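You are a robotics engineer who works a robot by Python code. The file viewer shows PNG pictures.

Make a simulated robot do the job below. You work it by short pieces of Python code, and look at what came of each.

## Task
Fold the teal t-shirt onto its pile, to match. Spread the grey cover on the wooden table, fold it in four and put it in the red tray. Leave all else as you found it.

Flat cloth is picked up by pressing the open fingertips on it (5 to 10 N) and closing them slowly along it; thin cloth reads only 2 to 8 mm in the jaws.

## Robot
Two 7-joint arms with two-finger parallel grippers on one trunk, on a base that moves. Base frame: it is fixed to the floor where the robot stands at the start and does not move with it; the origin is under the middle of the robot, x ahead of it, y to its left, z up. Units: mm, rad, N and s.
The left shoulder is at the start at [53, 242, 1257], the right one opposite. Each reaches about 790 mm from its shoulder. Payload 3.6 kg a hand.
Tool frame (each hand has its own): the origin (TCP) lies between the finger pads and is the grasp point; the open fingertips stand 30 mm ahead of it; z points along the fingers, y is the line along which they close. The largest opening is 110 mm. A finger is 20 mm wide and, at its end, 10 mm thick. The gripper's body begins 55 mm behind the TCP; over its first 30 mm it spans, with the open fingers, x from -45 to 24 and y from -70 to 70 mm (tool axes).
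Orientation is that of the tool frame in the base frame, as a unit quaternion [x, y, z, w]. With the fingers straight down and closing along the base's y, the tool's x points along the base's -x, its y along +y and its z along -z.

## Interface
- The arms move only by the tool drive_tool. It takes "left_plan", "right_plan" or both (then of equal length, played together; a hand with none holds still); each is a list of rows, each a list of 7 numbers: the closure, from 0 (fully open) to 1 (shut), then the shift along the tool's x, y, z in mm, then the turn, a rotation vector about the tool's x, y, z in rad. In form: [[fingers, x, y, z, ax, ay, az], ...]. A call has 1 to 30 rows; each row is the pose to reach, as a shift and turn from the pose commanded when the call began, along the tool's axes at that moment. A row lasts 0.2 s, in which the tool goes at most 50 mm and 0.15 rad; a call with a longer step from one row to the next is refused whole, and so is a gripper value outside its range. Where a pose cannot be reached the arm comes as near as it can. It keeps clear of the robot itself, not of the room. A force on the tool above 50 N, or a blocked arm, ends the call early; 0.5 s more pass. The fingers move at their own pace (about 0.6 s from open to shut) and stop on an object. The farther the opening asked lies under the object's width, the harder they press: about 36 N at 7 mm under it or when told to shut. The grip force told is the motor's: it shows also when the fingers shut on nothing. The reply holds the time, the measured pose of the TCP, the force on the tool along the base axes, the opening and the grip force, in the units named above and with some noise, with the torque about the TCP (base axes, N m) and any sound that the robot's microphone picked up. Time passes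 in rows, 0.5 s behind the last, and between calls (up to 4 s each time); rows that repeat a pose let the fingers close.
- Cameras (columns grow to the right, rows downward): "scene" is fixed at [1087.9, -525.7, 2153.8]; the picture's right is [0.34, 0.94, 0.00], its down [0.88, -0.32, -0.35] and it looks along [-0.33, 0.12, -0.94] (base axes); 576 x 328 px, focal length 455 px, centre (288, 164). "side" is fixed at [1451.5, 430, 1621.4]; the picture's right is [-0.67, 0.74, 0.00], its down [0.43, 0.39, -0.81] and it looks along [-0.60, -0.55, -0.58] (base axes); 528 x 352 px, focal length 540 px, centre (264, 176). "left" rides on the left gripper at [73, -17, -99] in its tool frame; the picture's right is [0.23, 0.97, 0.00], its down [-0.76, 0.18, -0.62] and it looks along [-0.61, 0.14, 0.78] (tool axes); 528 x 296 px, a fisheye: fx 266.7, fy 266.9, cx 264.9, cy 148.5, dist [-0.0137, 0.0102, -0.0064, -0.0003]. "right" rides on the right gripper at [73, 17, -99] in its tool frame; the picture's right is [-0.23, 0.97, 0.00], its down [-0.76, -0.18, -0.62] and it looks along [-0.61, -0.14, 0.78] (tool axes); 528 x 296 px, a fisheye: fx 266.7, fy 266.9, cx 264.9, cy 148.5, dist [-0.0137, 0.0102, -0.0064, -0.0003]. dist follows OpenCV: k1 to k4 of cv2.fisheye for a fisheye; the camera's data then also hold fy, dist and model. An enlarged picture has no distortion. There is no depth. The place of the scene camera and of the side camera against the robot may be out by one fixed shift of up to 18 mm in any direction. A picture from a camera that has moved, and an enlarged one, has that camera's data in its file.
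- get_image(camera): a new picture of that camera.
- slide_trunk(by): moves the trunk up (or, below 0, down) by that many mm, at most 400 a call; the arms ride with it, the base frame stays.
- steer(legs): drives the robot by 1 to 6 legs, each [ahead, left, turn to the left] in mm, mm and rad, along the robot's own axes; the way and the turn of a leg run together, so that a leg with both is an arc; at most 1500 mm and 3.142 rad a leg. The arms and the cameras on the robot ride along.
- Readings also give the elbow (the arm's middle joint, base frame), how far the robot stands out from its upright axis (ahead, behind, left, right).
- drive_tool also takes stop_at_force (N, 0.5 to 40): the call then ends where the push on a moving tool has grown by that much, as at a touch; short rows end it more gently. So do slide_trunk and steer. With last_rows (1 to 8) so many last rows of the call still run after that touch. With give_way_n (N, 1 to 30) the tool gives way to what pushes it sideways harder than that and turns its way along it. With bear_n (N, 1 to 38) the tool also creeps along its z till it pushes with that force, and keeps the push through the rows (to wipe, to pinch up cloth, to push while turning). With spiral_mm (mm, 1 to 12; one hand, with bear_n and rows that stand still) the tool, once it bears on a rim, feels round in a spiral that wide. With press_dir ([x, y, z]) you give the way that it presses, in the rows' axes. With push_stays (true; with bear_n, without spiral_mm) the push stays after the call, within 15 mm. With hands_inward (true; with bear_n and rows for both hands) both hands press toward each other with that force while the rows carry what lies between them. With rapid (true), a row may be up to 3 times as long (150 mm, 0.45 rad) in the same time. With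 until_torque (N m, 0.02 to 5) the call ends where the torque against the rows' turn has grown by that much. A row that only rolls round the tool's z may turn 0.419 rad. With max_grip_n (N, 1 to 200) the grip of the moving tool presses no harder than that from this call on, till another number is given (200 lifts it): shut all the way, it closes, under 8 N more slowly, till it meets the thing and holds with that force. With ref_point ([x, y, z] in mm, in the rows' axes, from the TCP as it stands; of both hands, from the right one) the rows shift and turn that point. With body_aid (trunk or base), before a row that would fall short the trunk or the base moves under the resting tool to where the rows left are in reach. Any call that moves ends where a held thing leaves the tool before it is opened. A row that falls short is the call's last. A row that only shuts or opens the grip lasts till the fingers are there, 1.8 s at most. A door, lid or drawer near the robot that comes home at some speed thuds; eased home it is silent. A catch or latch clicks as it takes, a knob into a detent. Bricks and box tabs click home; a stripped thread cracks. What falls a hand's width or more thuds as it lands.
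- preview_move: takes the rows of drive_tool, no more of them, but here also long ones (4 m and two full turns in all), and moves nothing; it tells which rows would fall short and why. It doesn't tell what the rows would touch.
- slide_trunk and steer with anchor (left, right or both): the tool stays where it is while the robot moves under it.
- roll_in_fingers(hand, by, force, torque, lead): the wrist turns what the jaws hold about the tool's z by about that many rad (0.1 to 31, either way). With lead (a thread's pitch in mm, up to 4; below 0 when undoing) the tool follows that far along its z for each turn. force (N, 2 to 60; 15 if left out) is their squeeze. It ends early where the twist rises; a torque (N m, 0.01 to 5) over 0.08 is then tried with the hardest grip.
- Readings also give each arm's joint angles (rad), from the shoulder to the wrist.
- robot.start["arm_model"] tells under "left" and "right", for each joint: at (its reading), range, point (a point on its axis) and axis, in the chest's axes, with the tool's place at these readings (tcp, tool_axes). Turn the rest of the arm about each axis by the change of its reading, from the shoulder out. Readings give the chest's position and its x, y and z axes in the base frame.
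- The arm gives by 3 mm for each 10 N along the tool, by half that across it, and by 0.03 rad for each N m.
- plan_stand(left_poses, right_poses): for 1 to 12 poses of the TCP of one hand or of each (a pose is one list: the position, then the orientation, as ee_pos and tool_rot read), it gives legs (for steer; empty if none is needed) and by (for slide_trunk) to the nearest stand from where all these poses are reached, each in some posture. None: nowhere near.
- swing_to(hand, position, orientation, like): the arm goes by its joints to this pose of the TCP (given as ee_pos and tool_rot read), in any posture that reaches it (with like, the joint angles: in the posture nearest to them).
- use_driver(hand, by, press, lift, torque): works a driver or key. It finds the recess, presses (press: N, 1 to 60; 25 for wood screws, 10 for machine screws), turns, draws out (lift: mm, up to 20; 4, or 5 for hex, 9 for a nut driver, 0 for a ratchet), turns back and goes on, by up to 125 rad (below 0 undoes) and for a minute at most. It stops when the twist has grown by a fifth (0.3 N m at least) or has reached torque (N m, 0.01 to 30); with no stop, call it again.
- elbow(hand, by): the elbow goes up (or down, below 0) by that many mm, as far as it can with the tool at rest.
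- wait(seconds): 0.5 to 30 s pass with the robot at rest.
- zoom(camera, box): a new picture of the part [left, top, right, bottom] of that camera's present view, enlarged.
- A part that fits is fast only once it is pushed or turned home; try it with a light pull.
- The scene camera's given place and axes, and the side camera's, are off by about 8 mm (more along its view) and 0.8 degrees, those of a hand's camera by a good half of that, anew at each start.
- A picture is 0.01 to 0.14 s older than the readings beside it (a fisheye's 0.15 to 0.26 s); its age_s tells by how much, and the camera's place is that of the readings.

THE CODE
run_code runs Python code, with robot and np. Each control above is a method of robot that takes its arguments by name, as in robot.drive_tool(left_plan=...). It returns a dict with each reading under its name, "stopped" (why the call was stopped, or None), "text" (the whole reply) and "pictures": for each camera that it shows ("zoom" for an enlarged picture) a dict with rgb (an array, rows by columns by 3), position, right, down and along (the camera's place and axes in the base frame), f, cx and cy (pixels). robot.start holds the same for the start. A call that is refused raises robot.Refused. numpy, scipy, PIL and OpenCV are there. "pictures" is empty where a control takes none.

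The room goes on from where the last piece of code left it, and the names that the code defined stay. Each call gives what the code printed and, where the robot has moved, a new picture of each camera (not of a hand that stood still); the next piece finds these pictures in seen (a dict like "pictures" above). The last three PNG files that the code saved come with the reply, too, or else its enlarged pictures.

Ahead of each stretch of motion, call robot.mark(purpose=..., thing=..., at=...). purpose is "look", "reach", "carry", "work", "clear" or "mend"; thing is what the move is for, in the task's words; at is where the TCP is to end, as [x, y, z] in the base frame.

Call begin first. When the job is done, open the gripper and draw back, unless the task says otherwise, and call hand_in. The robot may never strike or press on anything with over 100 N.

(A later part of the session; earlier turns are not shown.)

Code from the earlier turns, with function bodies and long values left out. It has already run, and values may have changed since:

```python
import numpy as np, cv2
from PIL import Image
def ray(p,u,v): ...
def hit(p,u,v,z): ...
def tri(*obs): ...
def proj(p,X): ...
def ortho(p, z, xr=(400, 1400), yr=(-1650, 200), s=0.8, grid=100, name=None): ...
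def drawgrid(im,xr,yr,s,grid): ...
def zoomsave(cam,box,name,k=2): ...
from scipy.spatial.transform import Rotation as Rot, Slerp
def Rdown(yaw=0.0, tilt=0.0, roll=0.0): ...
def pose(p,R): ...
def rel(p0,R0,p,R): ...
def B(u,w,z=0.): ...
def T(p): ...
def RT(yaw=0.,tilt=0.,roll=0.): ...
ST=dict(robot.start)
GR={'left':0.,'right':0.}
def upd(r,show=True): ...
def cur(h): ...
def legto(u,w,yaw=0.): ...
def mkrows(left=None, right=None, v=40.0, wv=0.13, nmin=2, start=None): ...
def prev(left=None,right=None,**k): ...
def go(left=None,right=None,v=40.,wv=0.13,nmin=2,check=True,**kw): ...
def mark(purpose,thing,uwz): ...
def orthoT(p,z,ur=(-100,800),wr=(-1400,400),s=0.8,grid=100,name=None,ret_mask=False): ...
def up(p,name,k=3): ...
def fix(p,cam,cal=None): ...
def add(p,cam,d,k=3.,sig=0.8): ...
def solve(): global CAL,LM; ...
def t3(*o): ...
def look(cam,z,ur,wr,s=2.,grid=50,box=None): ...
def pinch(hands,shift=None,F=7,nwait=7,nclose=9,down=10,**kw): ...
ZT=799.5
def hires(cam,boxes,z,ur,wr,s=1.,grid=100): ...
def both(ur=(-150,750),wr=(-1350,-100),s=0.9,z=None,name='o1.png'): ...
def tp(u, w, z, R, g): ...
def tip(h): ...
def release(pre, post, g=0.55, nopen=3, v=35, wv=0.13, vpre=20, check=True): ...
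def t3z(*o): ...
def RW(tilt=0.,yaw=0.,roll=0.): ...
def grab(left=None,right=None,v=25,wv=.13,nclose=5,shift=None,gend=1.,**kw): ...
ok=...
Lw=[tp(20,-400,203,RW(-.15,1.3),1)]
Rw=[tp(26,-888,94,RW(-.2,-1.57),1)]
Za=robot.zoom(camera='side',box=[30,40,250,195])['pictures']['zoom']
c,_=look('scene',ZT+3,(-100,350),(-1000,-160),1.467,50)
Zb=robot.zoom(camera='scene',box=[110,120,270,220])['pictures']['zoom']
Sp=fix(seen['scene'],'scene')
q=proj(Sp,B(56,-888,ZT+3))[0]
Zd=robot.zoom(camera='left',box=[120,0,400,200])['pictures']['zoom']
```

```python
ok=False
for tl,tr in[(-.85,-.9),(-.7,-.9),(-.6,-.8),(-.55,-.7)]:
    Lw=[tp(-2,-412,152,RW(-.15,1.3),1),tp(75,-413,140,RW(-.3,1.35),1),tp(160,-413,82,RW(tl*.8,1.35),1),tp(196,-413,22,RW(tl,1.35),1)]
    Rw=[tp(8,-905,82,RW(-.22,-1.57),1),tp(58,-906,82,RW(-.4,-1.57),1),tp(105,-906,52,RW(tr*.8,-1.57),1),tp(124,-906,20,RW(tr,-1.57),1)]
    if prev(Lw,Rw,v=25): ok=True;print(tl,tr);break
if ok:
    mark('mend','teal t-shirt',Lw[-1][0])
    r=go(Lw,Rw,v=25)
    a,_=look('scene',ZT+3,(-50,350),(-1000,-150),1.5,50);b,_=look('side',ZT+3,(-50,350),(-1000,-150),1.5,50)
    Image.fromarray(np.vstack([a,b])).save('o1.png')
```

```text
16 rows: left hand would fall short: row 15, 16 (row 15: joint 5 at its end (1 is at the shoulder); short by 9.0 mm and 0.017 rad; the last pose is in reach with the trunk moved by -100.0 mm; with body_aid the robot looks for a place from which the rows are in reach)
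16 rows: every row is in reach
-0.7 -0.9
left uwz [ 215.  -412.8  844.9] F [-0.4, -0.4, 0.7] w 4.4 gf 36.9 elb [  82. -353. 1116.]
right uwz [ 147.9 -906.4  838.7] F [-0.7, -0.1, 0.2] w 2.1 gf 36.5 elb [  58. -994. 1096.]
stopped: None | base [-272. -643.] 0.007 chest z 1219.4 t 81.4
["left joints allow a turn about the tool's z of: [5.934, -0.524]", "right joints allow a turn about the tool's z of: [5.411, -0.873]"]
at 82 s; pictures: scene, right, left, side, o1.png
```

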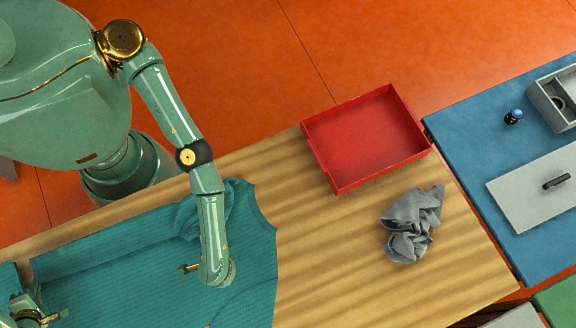

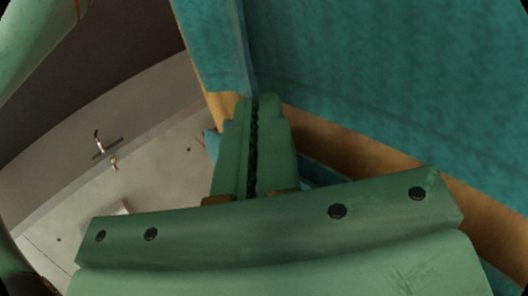

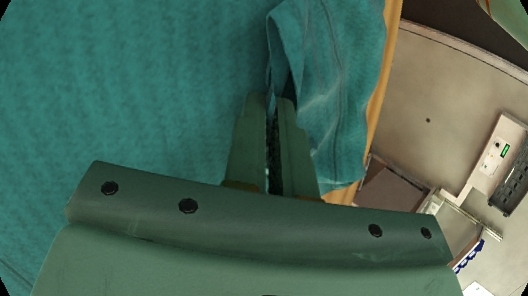

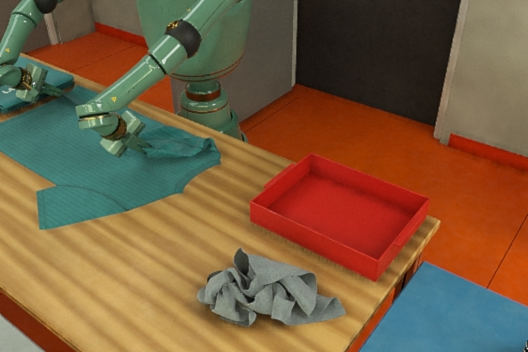

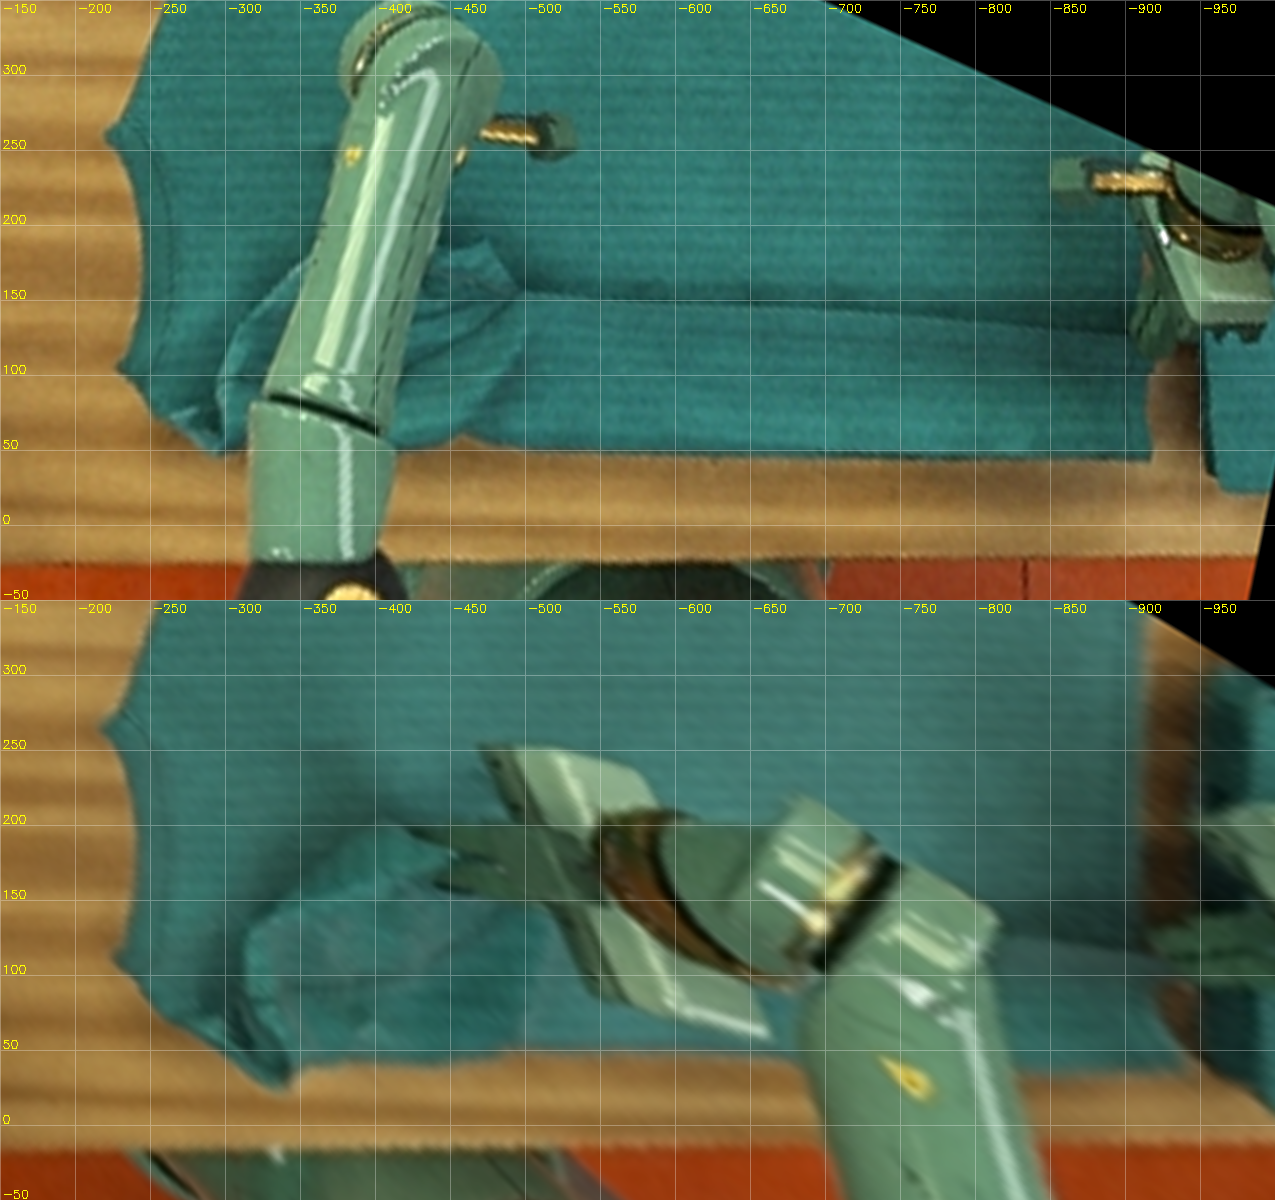

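```python
Za=robot.zoom(camera='side',box=[120,110,240,190])['pictures']['zoom'];up(Za,'z1.png',2.3)
Zb=robot.zoom(camera='scene',box=[160,165,280,255])['pictures']['zoom'];up(Zb,'z2.png',2.2)
Zc=robot.zoom(camera='side',box=[0,65,100,130])['pictures']['zoom'];up(Zc,'z3.png',2)
```

```text
at 82 s; pictures: z1.png, z2.png, z3.png
```

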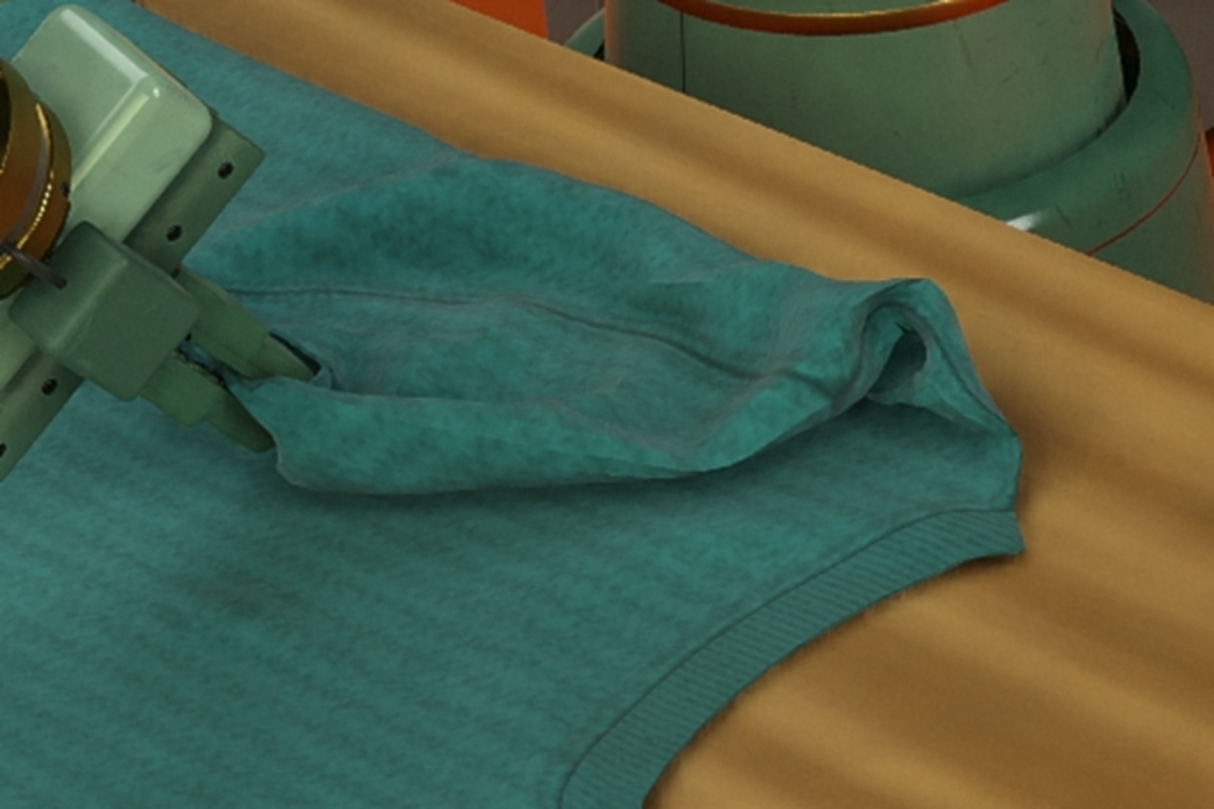

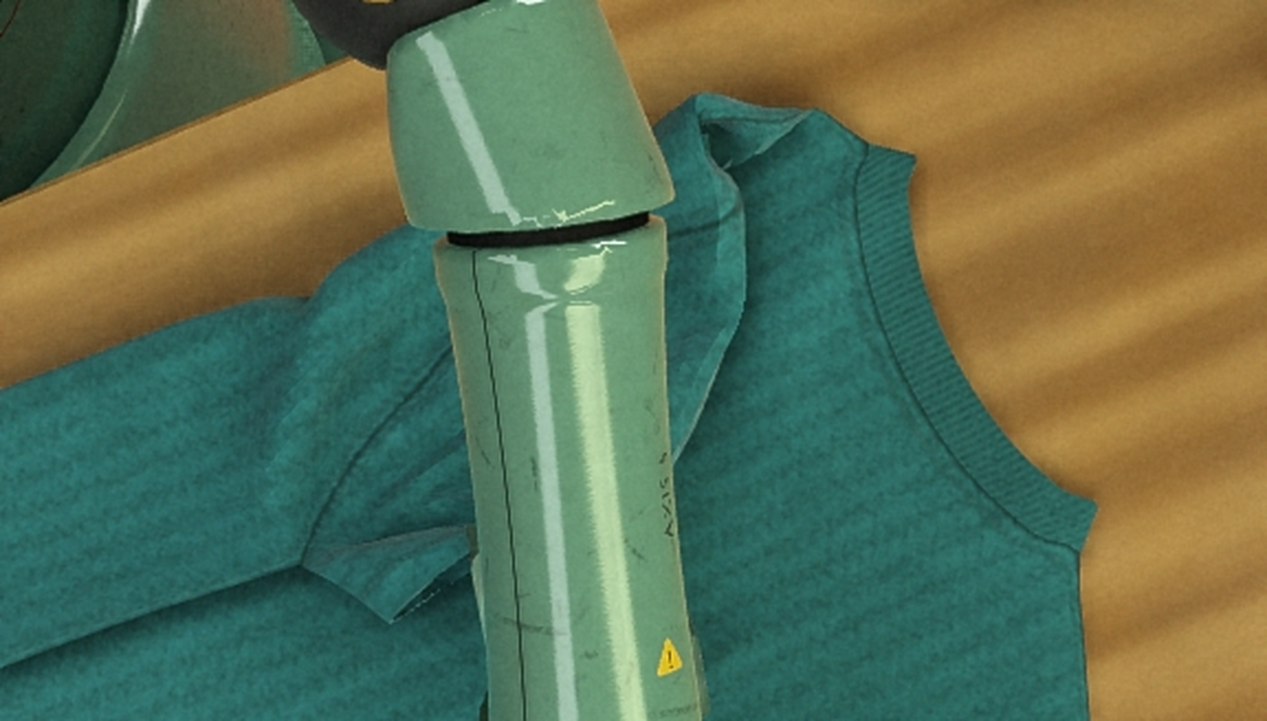

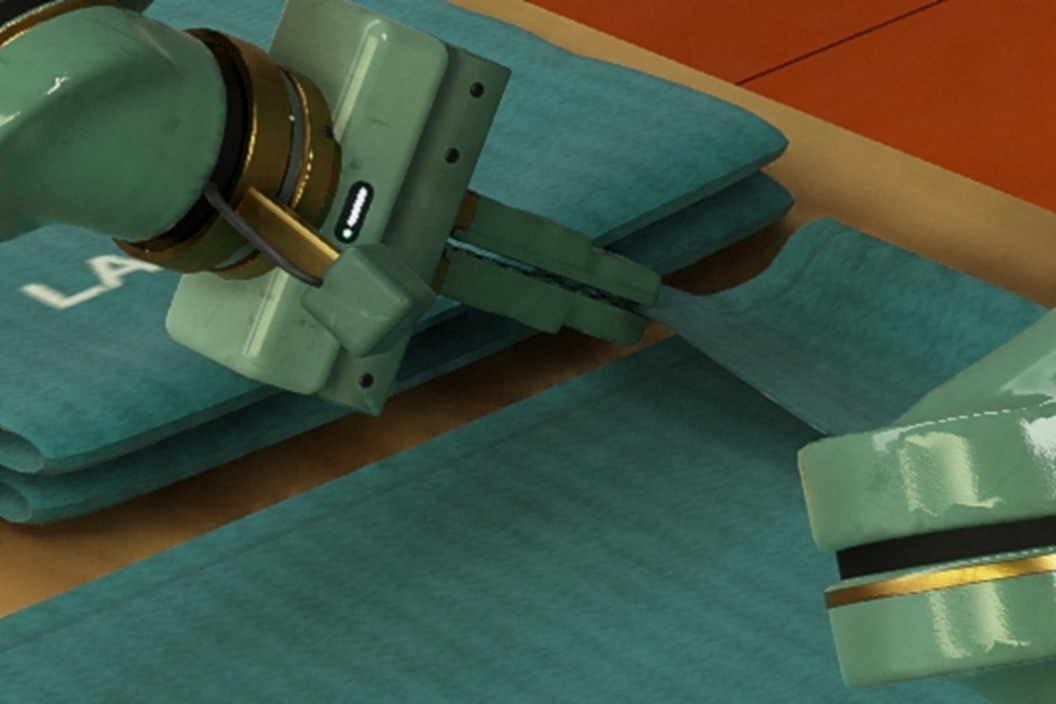

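```python
mark('clear','teal t-shirt',tp(300,-420,130,RW(0,1.1),.67)[0])
r=release({'left':[tp(200,-406,21,RW(-.7,1.35),1)],'right':[tp(127,-905,21,RW(-.88,-1.57),1)]},
 {'left':[tp(228,-406,55,RW(-.62,1.35),.78),tp(262,-412,100,RW(-.3,1.25),.7),tp(295,-420,135,RW(0,1.1),.67)],
  'right':[tp(152,-903,52,RW(-.78,-1.57),.78),tp(215,-898,100,RW(-.35,-1.57),.7),tp(285,-895,135,RW(0,-1.57),.67)]},g=.82,nopen=2)
a,_=look('scene',ZT+3,(-50,350),(-1000,-150),1.5,50);b,_=look('side',ZT+3,(-50,350),(-1000,-150),1.5,50)
Image.fromarray(np.vstack([a,b])).save('o1.png')
Za=robot.zoom(camera='side',box=[120,110,240,190])['pictures']['zoom'];up(Za,'z1.png',2.3)
```

```text
left uwz [ 296.2 -420.2  964.3] F [0.1, -0.1, 0.1] w 36.8 gf 0.1 elb [  62. -250. 1176.]
right uwz [ 285.3 -895.4  963.4] F [-0.1, -0.1, -0.2] w 34.2 gf 0.0 elb [   45. -1056.  1150.]
stopped: None | base [-272. -643.] 0.007 chest z 1218.2 t 90.0
["left joints allow a turn about the tool's z of: [5.585, -0.698]", "right joints allow a turn about the tool's z of: [4.712, -1.571]"]
at 90 s; pictures: scene, right, left, side, o1.png, z1.png
```

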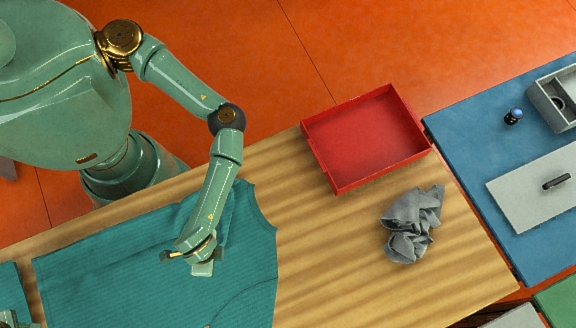

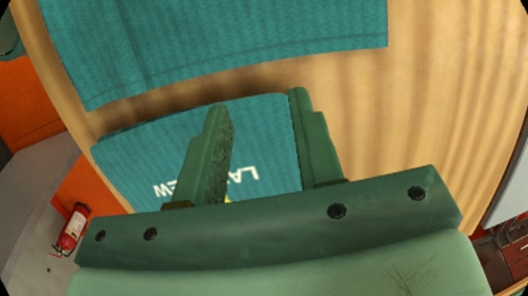

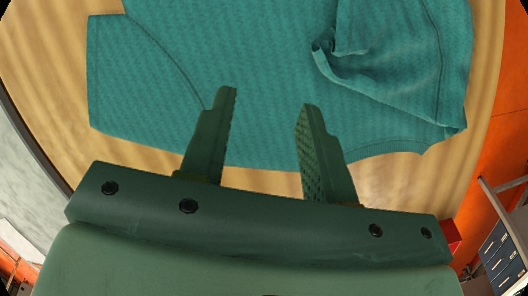

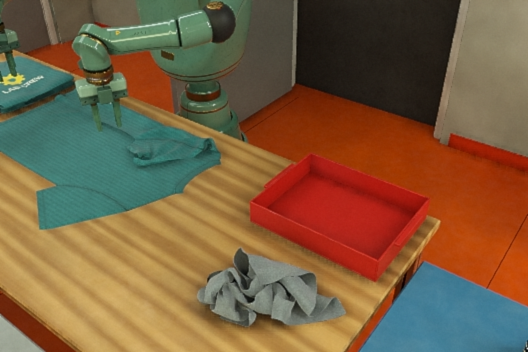

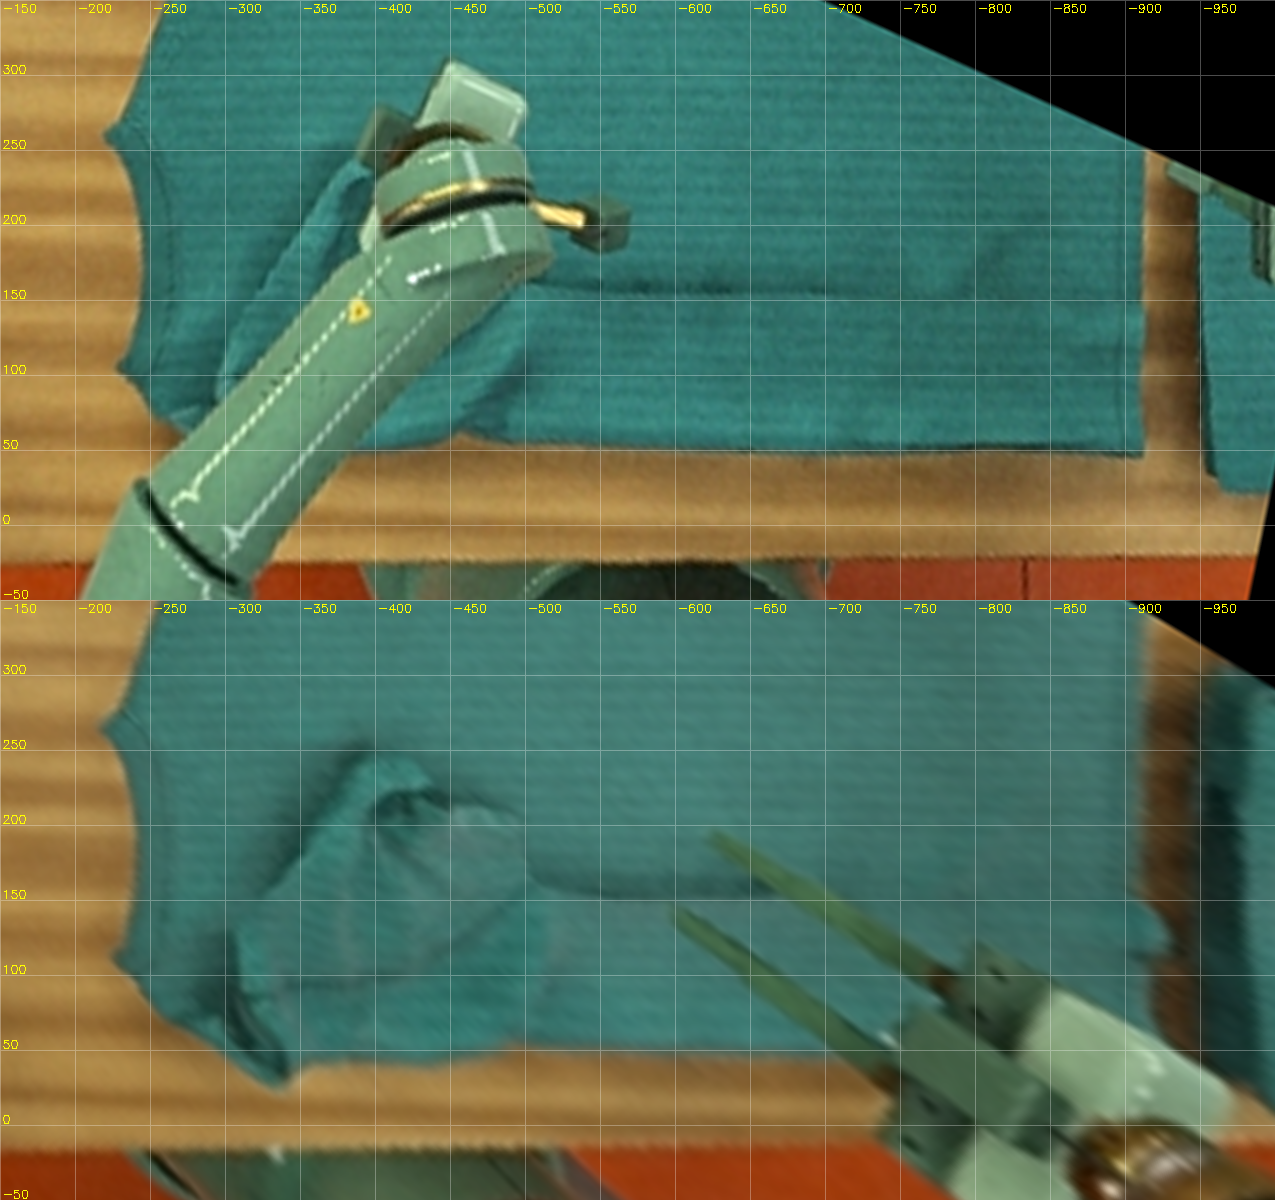

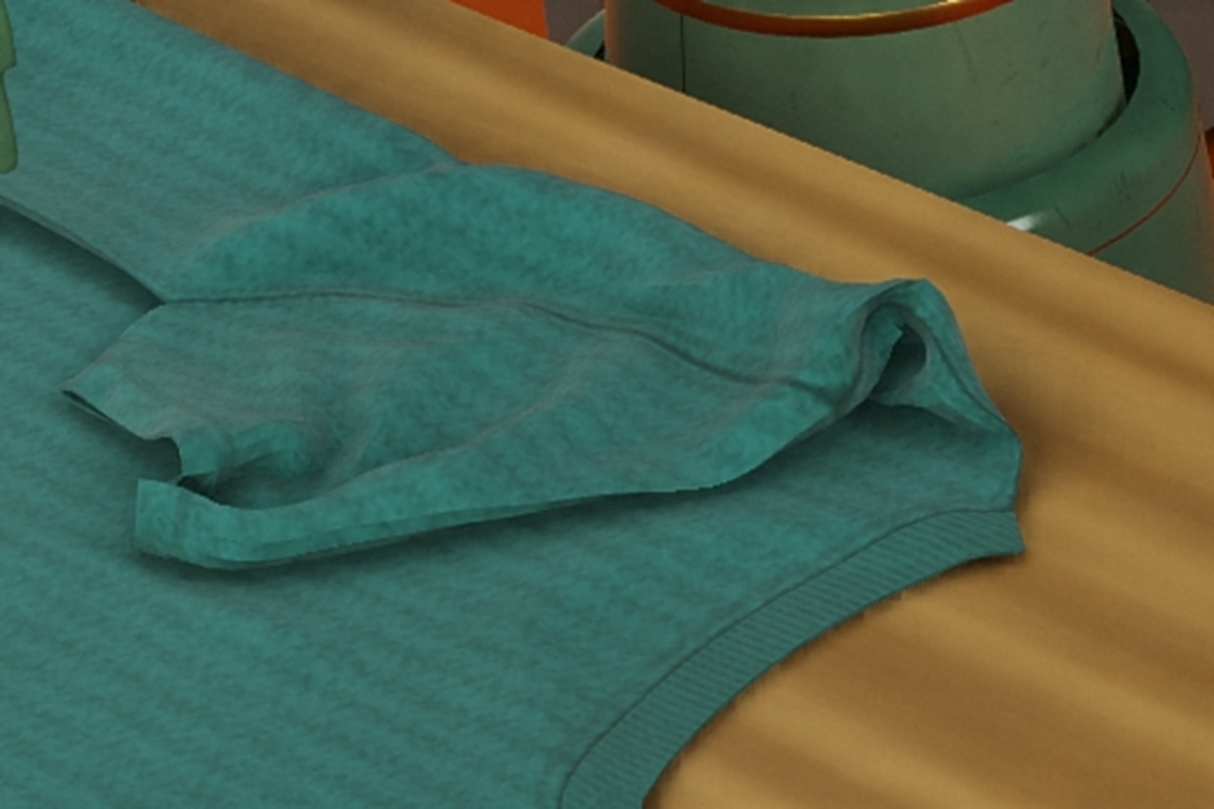

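```python
a,Zd=look('left',ZT,(0,620),(-600,-180),1.4,50,box=[60,0,480,190]);b,Ze=look('right',ZT,(0,620),(-1000,-700),1.4,50,box=[40,0,420,150])
c,_=look('side',ZT,(0,620),(-600,-180),1.4,50,box=[20,130,240,250])
Image.fromarray(np.hstack([a,b,c])).save('o1.png')
```

```text
at 90 s; pictures: o1.png
```

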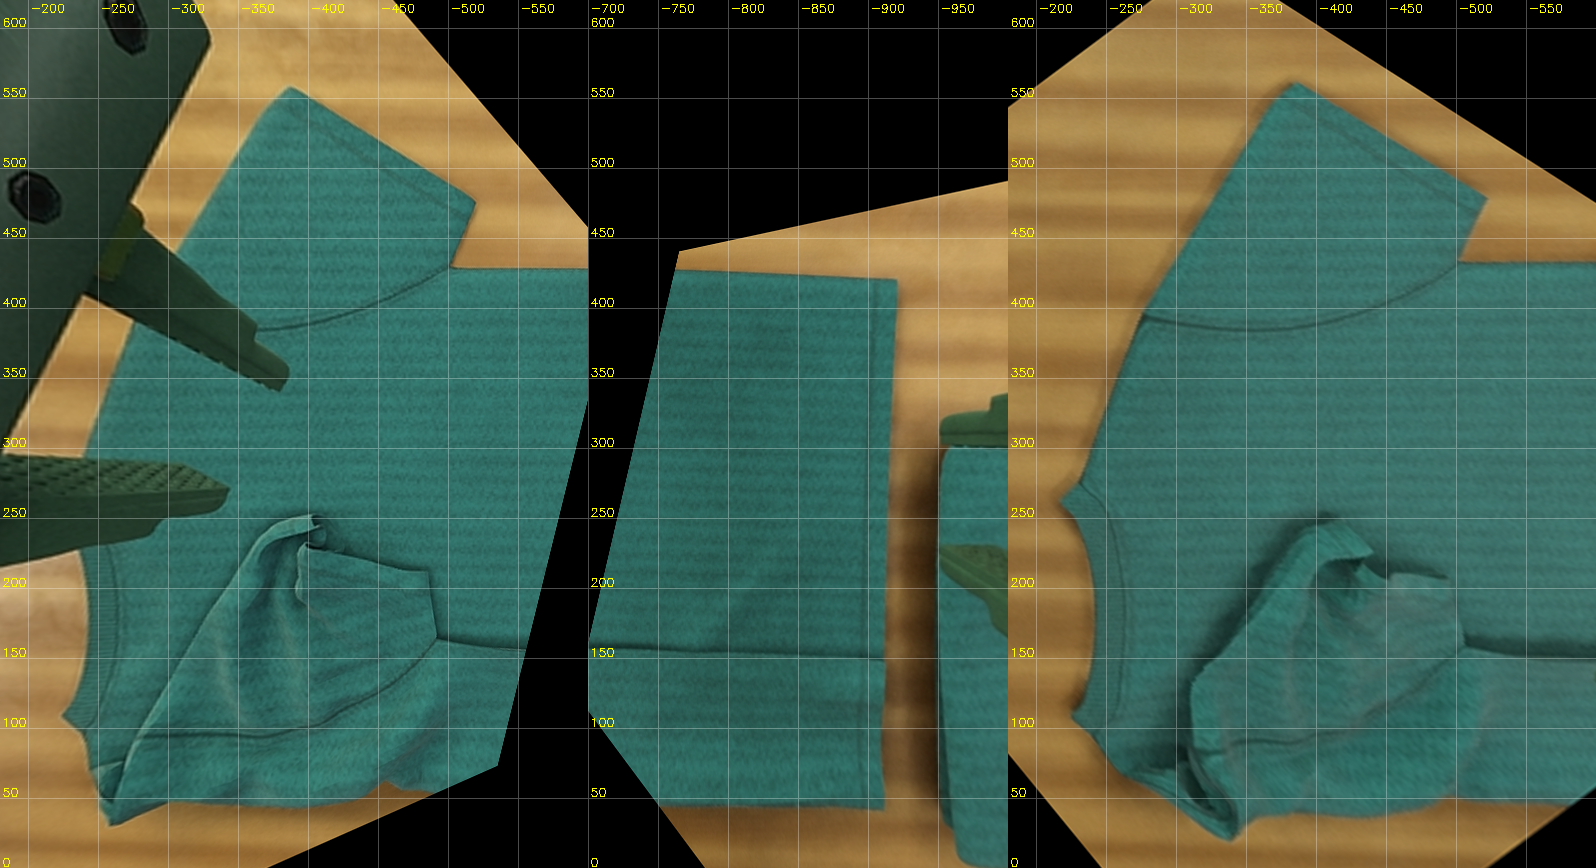

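```python
mark('reach','teal t-shirt',T(ST['left_ee_pos']))
r=upd(robot.steer(legs=[legto(-230,-765,0.)],anchor='both'))
r=upd(robot.slide_trunk(by=-130,anchor='both'))
print(ST['chest axes'],T(ST['chest position']),ST['stands out'],tip('left'),tip('right'))
YL=np.radians(59)
for tl in (.5,.6,.7):
    Lw=[tp(430,-420,90,RT(YL,tl*.7),.66),tp(514,-422,22,RT(YL,tl),.66),tp(514,-422,3,RT(YL,tl),.66)]
    Rw=[tp(360,-900,80,RW(0,-1.57),.67),tp(396,-902,18,RW(0,-1.57),.67),tp(396,-902,0,RW(0,-1.57),.67)]
    prev(Lw,Rw)
```

```text
left uwz [ 295.8 -421.   964.3] F [0.1, -0.3, 0.1] w 36.8 gf 0.1 elb [  38. -290. 1179.]
right uwz [ 284.9 -896.7  963.5] F [0.0, 0.0, 0.1] w 34.2 gf 0.0 elb [  109. -1127.  1136.]
stopped: None | base [-232. -762.] -0.006 chest z 1218.9 t 93.6
left uwz [ 295.5 -420.7  964.7] F [0.2, -0.2, 0.0] w 36.8 gf 0.1 elb [  56. -266. 1104.]
right uwz [ 284.4 -896.7  964.7] F [-0.1, 0.0, -0.3] w 34.2 gf 0.2 elb [  157. -1145.  1075.]
stopped: None | base [-232. -762.] -0.006 chest z 1088.9 t 96.3
[[0.9653, 0.0784, -0.2491], [-0.081, 0.9967, -0.0001], [0.2482, 0.0203, 0.9685]] [-141.36225209 -765.06079084 1088.9       ] [590.0, 290.0, 570.0, 450.0] [ 295.3 -420.8  135.2] [ 284.3 -896.5  135.2]
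8 rows: every row is in reach
8 rows: every row is in reach
9 rows: every row is in reach
at 96 s; pictures: scene, side
```

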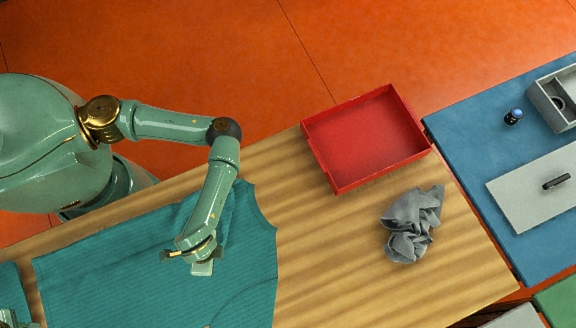

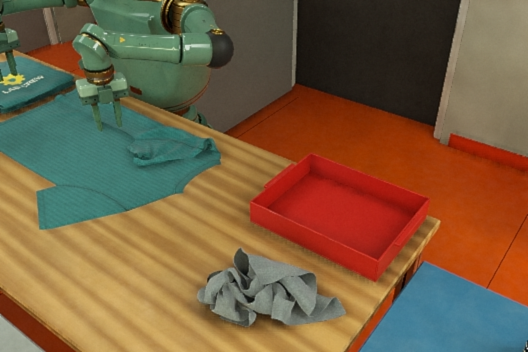

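```python
for tl in (.4,.5):
    Lw=[tp(440,-418,92,RT(YL,tl*.7),.655),tp(510,-417,19,RT(YL,tl),.655)]
    Rw=[tp(362,-902,82,RW(0,-1.57),.67),tp(395,-905,14,RW(0,-1.57),.67)]
    if prev(Lw+[tp(513,-412,2,RT(YL,tl),.655)],Rw+[tp(395,-905,-2,RW(0,-1.57),.67)]): break
TL=tl
mark('reach','teal t-shirt',Lw[-1][0])
r=go(Lw,Rw,v=35)
a,Zd=look('left',ZT,(400,620),(-540,-320),2.5,20);b,Ze=look('right',ZT,(280,500),(-980,-760),2.5,20)
Image.fromarray(np.hstack([a,b])).save('o1.png');print(tip('left'),tip('right'))
```

```text
8 rows: every row is in reach
left uwz [ 504.4 -427.1  846.1] F [0.2, -0.4, 0.2] w 36.8 gf 0.0 elb [ 180. -448. 1045.]
right uwz [ 395.4 -905.1  842.2] F [-0.2, 0.4, 0.1] w 34.2 gf 0.1 elb [  173. -1091.  1025.]
stopped: None | base [-232. -762.] -0.006 chest z 1088.8 t 98.5
["left joints allow a turn about the tool's z of: [4.712, -1.047]", "right joints allow a turn about the tool's z of: [4.538, -1.745]"]
[ 510.4 -417.1   19. ] [ 395.3 -905.1   12.7]
at 98 s; pictures: scene, right, left, side, o1.png
```

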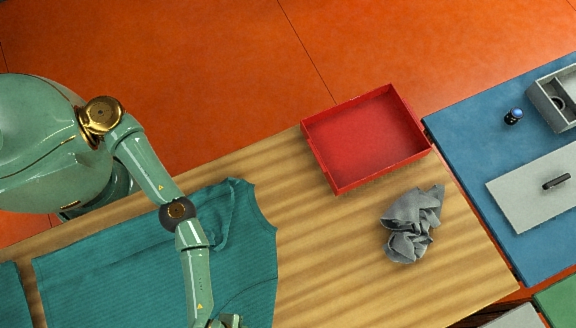

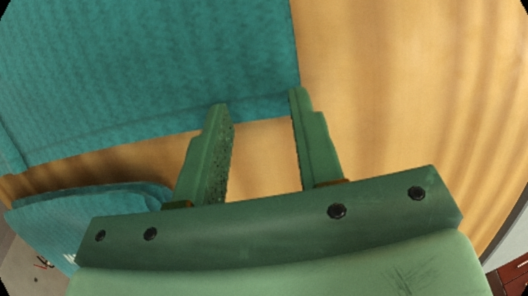

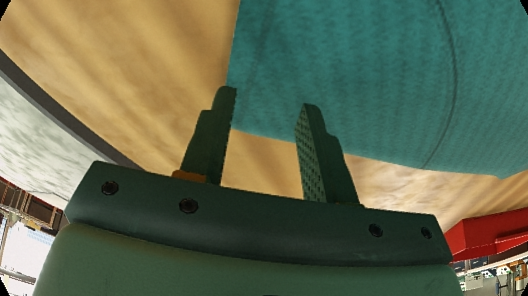

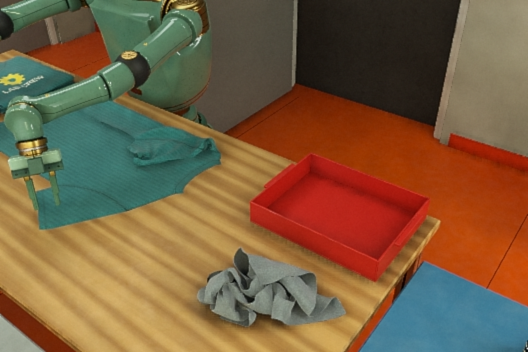

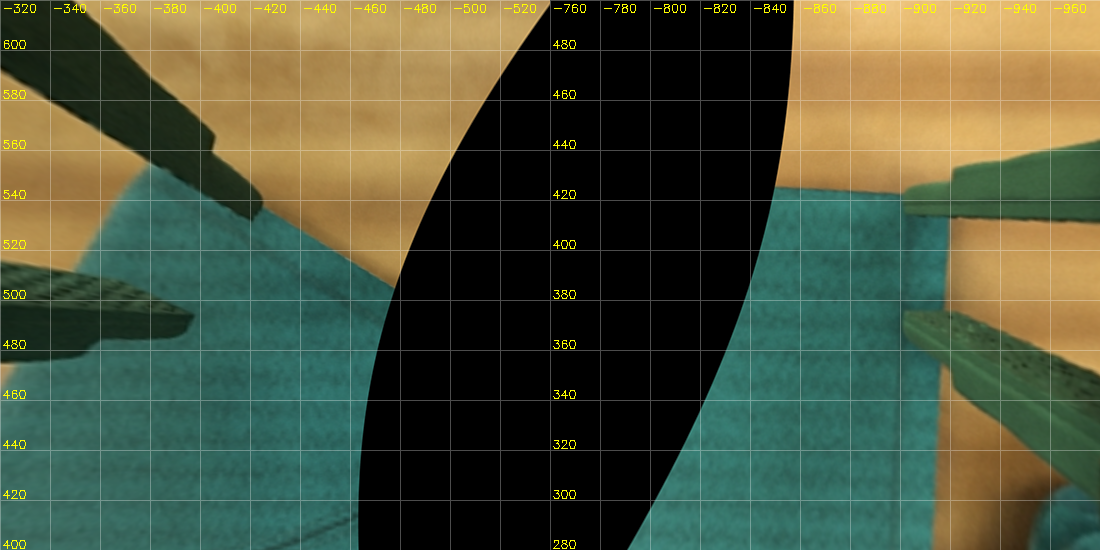

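```python
def pinch(down,shift=None,F=7,nwait=5,nclose=8,**kw):
    # down: hand -> mm straight down before the press; shift: hand -> tool-frame shift while closing
    shift=shift or {};plans={}
    for h in down:
        g0=GR[h];s=np.array(shift.get(h,[0,0,0]),float);rows=[];d=cur(h)[1].inv().apply([0,0,-down[h]])
        for i in range(nwait): rows.append([g0]+list(d*min(1,(i+1)/2))+[0,0,0])
        for i in range(1,nclose+1):
            a=i/nclose;rows.append([g0+(1-g0)*a]+list(d+s*a)+[0,0,0])
        rows+=[rows[-1]];plans[h+'_plan']=rows
    r=robot.drive_tool(**plans,bear_n=F,**kw)
    for h in down: GR[h]=1.
    return upd(r)
mark('work','teal t-shirt',tp(496,-408,4,RT(YL,TL),1)[0])
r=pinch({'left':13,'right':11},{'left':[0,16,0],'right':[0,-15,0]})
print(tip('left'),tip('right'))
Za=robot.zoom(camera='left',box=[180,30,380,180])['pictures']['zoom'];Zb=robot.zoom(camera='right',box=[160,30,360,180])['pictures']['zoom']
Image.fromarray(np.hstack([Za['rgb'],Zb['rgb']])).save('z1.png')
```

```text
left uwz [ 491.9 -417.7  830. ] F [1.0, -1.8, 8.6] w 4.2 gf 4.8 elb [ 171. -423. 1034.]
right uwz [ 380.6 -904.8  829.5] F [0.6, -1.1, 6.7] w 4.0 gf 35.9 elb [  167. -1100.  1016.]
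stopped: None | base [-232. -762.] -0.006 chest z 1089.0 t 101.8
["left joints allow a turn about the tool's z of: [4.887, -1.047]", "right joints allow a turn about the tool's z of: [4.538, -1.745]"]
[ 498.1 -407.6    2.9] [ 380.7 -904.8    0. ]
at 102 s; pictures: scene, right, left, side, z1.png
```

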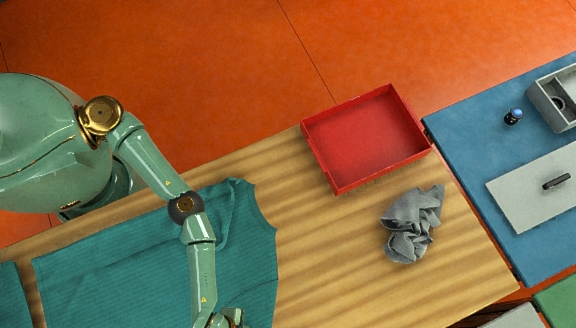

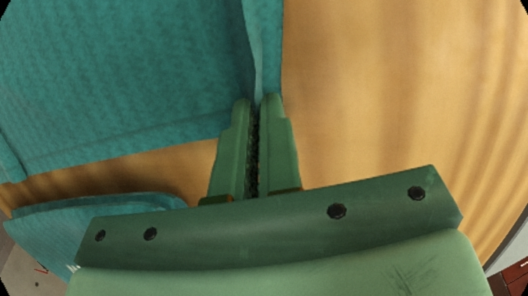

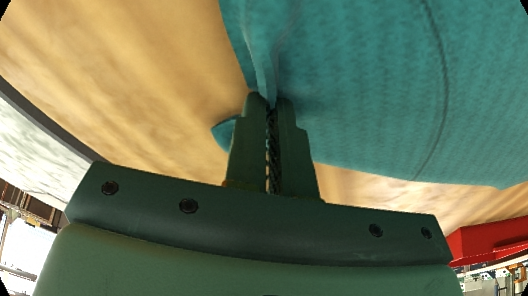

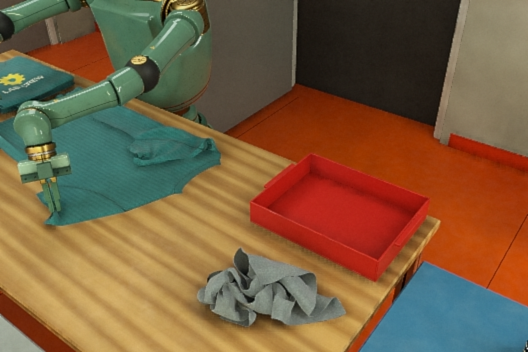

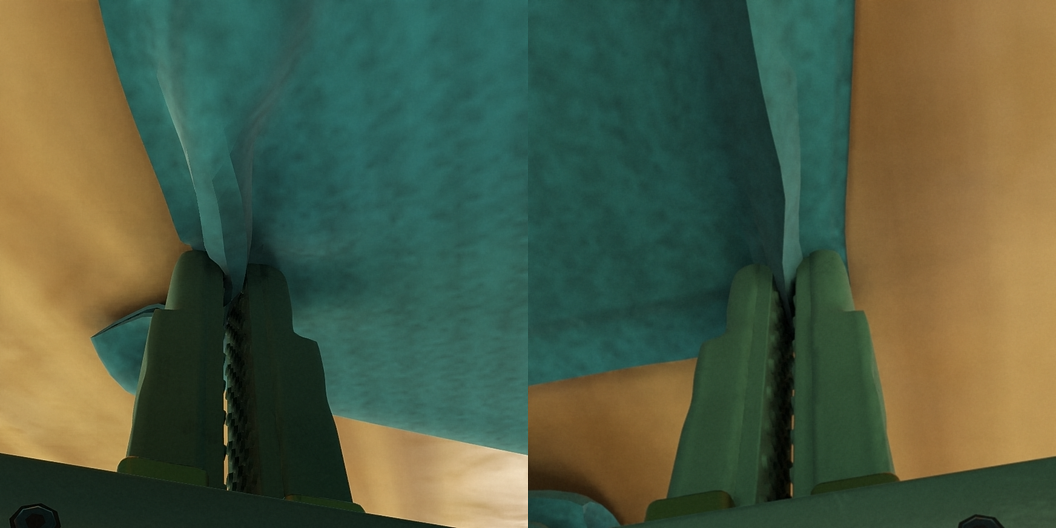

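```python
WAX=B(0,1,0)-B(0,0,0);UAX=B(1,0,0)-B(0,0,0)
def flip(R,phi,psi=0.):  # phi>0: fingers swing toward +u
    return Rot.from_rotvec(-phi*WAX)*Rot.from_euler('z',psi)*R
RL0=RT(YL,TL)
Lw=[tp(482,-409,48,flip(RL0,0,0.03),1),tp(420,-410,118,flip(RL0,.08,.2),1),tp(330,-410,152,flip(RL0,.22,.4),1)]
Rw=[tp(374,-905,20,RW(0,-1.57),1),tp(352,-905,44,RW(.12,-1.57),1),tp(322,-905,56,RW(.3,-1.57),1)]
if prev(Lw,Rw,v=25):
    mark('work','teal t-shirt',Lw[-1][0])
    r=go(Lw,Rw,v=25)
    r=upd(robot.slide_trunk(by=150,anchor='both'))
    Za=robot.zoom(camera='side',box=[0,70,240,240])['pictures']['zoom'];up(Za,'z1.png',2.3)
```

```text
11 rows: every row is in reach
left uwz [ 323.  -420.3  975.4] F [0.2, -0.3, 0.0] w 3.8 gf 4.4 elb [  70. -290. 1169.]
right uwz [ 312.8 -904.6  881.2] F [-0.2, 0.2, -0.4] w 3.8 gf 35.7 elb [  140. -1170.  1041.]
stopped: None | base [-232. -762.] -0.006 chest z 1088.9 t 104.4
["left joints allow a turn about the tool's z of: [6.283, 0.0]", "right joints allow a turn about the tool's z of: [4.189, -2.443]"]
left uwz [ 323.6 -419.7  973.9] F [0.4, 0.0, -0.2] w 3.8 gf 5.0 elb [  68. -323. 1252.]
right uwz [ 313.4 -905.5  880.2] F [-0.2, 0.1, -0.2] w 3.8 gf 35.9 elb [   86. -1133.  1116.]
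stopped: None | base [-232. -762.] -0.006 chest z 1236.8 t 107.2
at 107 s; pictures: scene, right, left, side, z1.png
```

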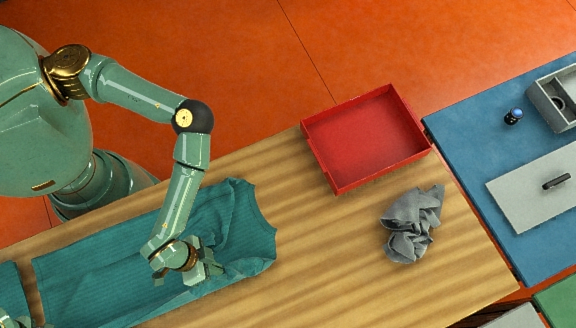

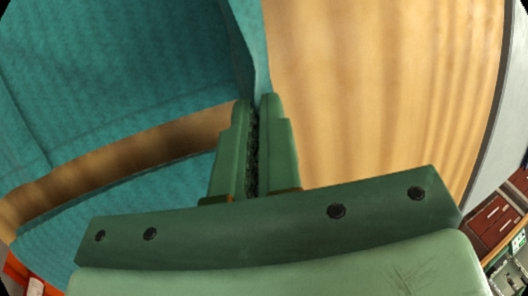

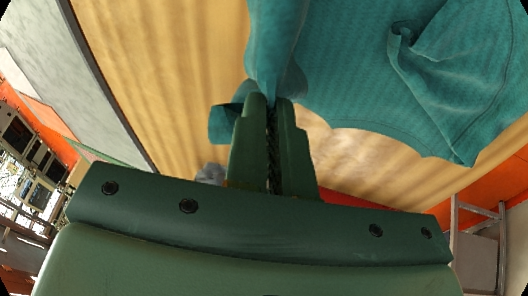

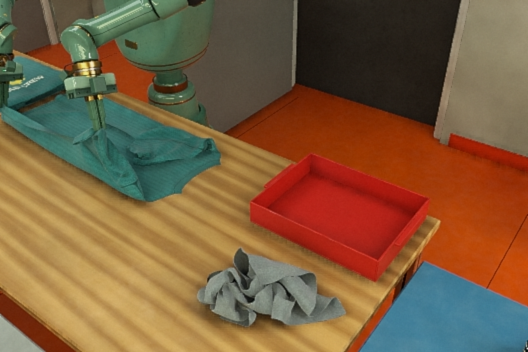

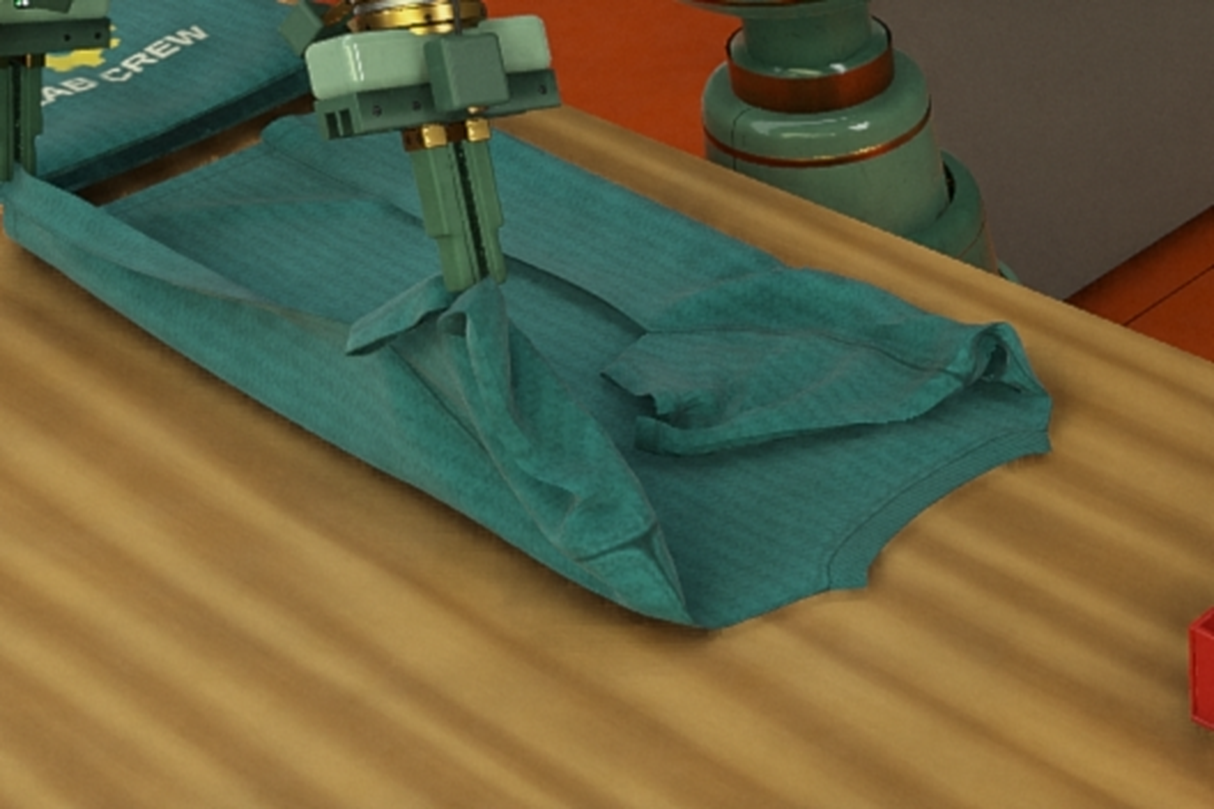

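```python
ok=False
for psi,phi in[(.4,.75),(.25,.75),(.1,.75),(0,.7)]:
    Lw=[tp(255,-410,128,flip(RL0,.42,psi),1),tp(195,-410,80,flip(RL0,phi*.88,psi),1),tp(172,-410,40,flip(RL0,phi,psi),1)]
    Rw=[tp(294,-905,49,RW(.52,-1.57),1),tp(272,-905,33,RW(.75,-1.57),1),tp(262,-905,20,RW(.85,-1.57),1)]
    if prev(Lw,Rw,v=22): ok=True;print(psi,phi);break
if ok:
    mark('work','teal t-shirt',Lw[-1][0])
    r=go(Lw,Rw,v=22)
    a,_=look('scene',ZT+3,(0,400),(-1000,-150),1.5,50);b,_=look('side',ZT+3,(0,400),(-1000,-150),1.5,50)
    Image.fromarray(np.vstack([a,b])).save('o1.png')
    Za=robot.zoom(camera='side',box=[0,70,240,240])['pictures']['zoom'];up(Za,'z1.png',2.3)
```

```text
11 rows: right hand would fall short: row 6, 7, 8, 9, 10, 11 (row 6: joint 5 at its end (1 is at the shoulder); short by 5.0 mm and 0.035 rad; another posture of the arm reaches the last pose; with body_aid the robot looks for a place from which the rows are in reach)
11 rows: right hand would fall short: row 7, 8, 9, 10, 11 (row 7: joint 3, 5 at its end (1 is at the shoulder); short by 9.0 mm and 0.052 rad; another posture of the arm reaches the last pose; with body_aid the robot looks for a place from which the rows are in reach)
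11 rows: right hand would fall short: row 7, 8, 9, 10, 11 (row 7: joint 3, 5 at its end (1 is at the shoulder); short by 9.0 mm and 0.052 rad; another posture of the arm reaches the last pose; with body_aid the robot looks for a place from which the rows are in reach)
11 rows: right hand would fall short: row 7, 8, 9, 10, 11 (row 7: joint 3, 5 at its end (1 is at the shoulder); short by 8.0 mm and 0.052 rad; another posture of the arm reaches the last pose; with body_aid the robot looks for a place from which the rows are in reach)
at 108 s; pictures: scene, side
```

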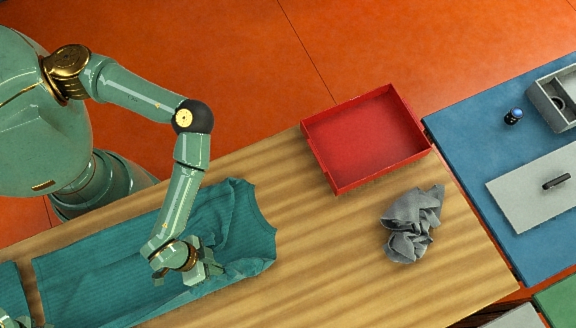

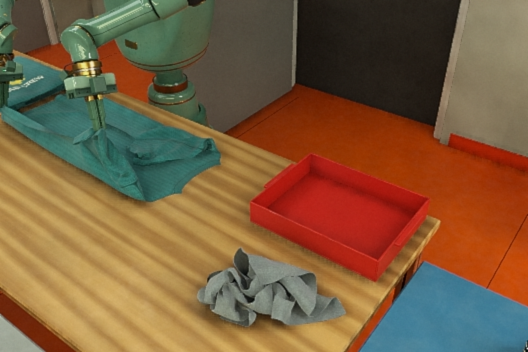

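```python
ok=False
psi,phi=.4,.75
Lw=[tp(255,-410,128,flip(RL0,.42,psi),1),tp(195,-410,80,flip(RL0,phi*.88,psi),1),tp(172,-410,40,flip(RL0,phi,psi),1)]
for tr,ro in[(.75,-.2),(.75,.2),(.65,-.15),(.65,.15),(.6,0),(.52,0)]:
    Rw=[tp(294,-905,49,RW(.3+(tr-.3)*.4,-1.57,ro*.5),1),tp(272,-905,33,RW(tr*.88,-1.57,ro*.9),1),tp(262,-905,20,RW(tr,-1.57,ro),1)]
    if prev(Lw,Rw,v=22): ok=True;print(tr,ro);break
if ok:
    mark('work','teal t-shirt',Lw[-1][0])
    r=go(Lw,Rw,v=22)
    a,_=look('scene',ZT+3,(0,400),(-1000,-150),1.5,50);b,_=look('side',ZT+3,(0,400),(-1000,-150),1.5,50)
    Image.fromarray(np.vstack([a,b])).save('o1.png')
    Za=robot.zoom(camera='side',box=[0,70,240,240])['pictures']['zoom'];up(Za,'z1.png',2.3)
```

```text
11 rows: right hand would fall short: row 9, 10, 11 (row 9: joint 3, 5 at its end (1 is at the shoulder); short by 6.0 mm and 0.035 rad; another posture of the arm reaches the last pose; with body_aid the robot looks for a place from which the rows are in reach)
11 rows: right hand would fall short: row 7, 8, 9, 10, 11 (row 7: joint 5 at its end (1 is at the shoulder); short by 8.0 mm and 0.052 rad; another posture of the arm reaches the last pose; with body_aid the robot looks for a place from which the rows are in reach)
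11 rows: right hand would fall short: row 11 (row 11: joint 3, 5 at its end (1 is at the shoulder); short by 4.0 mm and 0.017 rad; another posture of the arm reaches the last pose; with body_aid the robot looks for a place from which the rows are in reach)
11 rows: right hand would fall short: row 8, 9, 10, 11 (row 8: joint 5 at its end (1 is at the shoulder); short by 4.0 mm and 0.017 rad; another posture of the arm reaches the last pose; with body_aid the robot looks for a place from which the rows are in reach)
11 rows: right hand would fall short: row 11 (row 11: joint 3, 5 at its end (1 is at the shoulder); short by 5.0 mm and 0.017 rad; another posture of the arm reaches the last pose; with body_aid the robot looks for a place from which the rows are in reach)
11 rows: every row is in reach
0.52 0
left uwz [ 151.4 -421.8  859.4] F [0.6, 0.0, 0.2] w 3.8 gf 4.1 elb [-184. -299. 1019.]
right uwz [ 246.9 -904.4  846.2] F [-0.1, 0.1, -0.3] w 3.8 gf 35.9 elb [  109. -1130.  1186.]
stopped: None | base [-232. -762.] -0.006 chest z 1239.3 t 110.8
["left joints allow a turn about the tool's z of: [6.283, -1.047]", "right joints allow a turn about the tool's z of: [2.967, -3.316]"]
at 111 s; pictures: scene, right, left, side, o1.png, z1.png
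```

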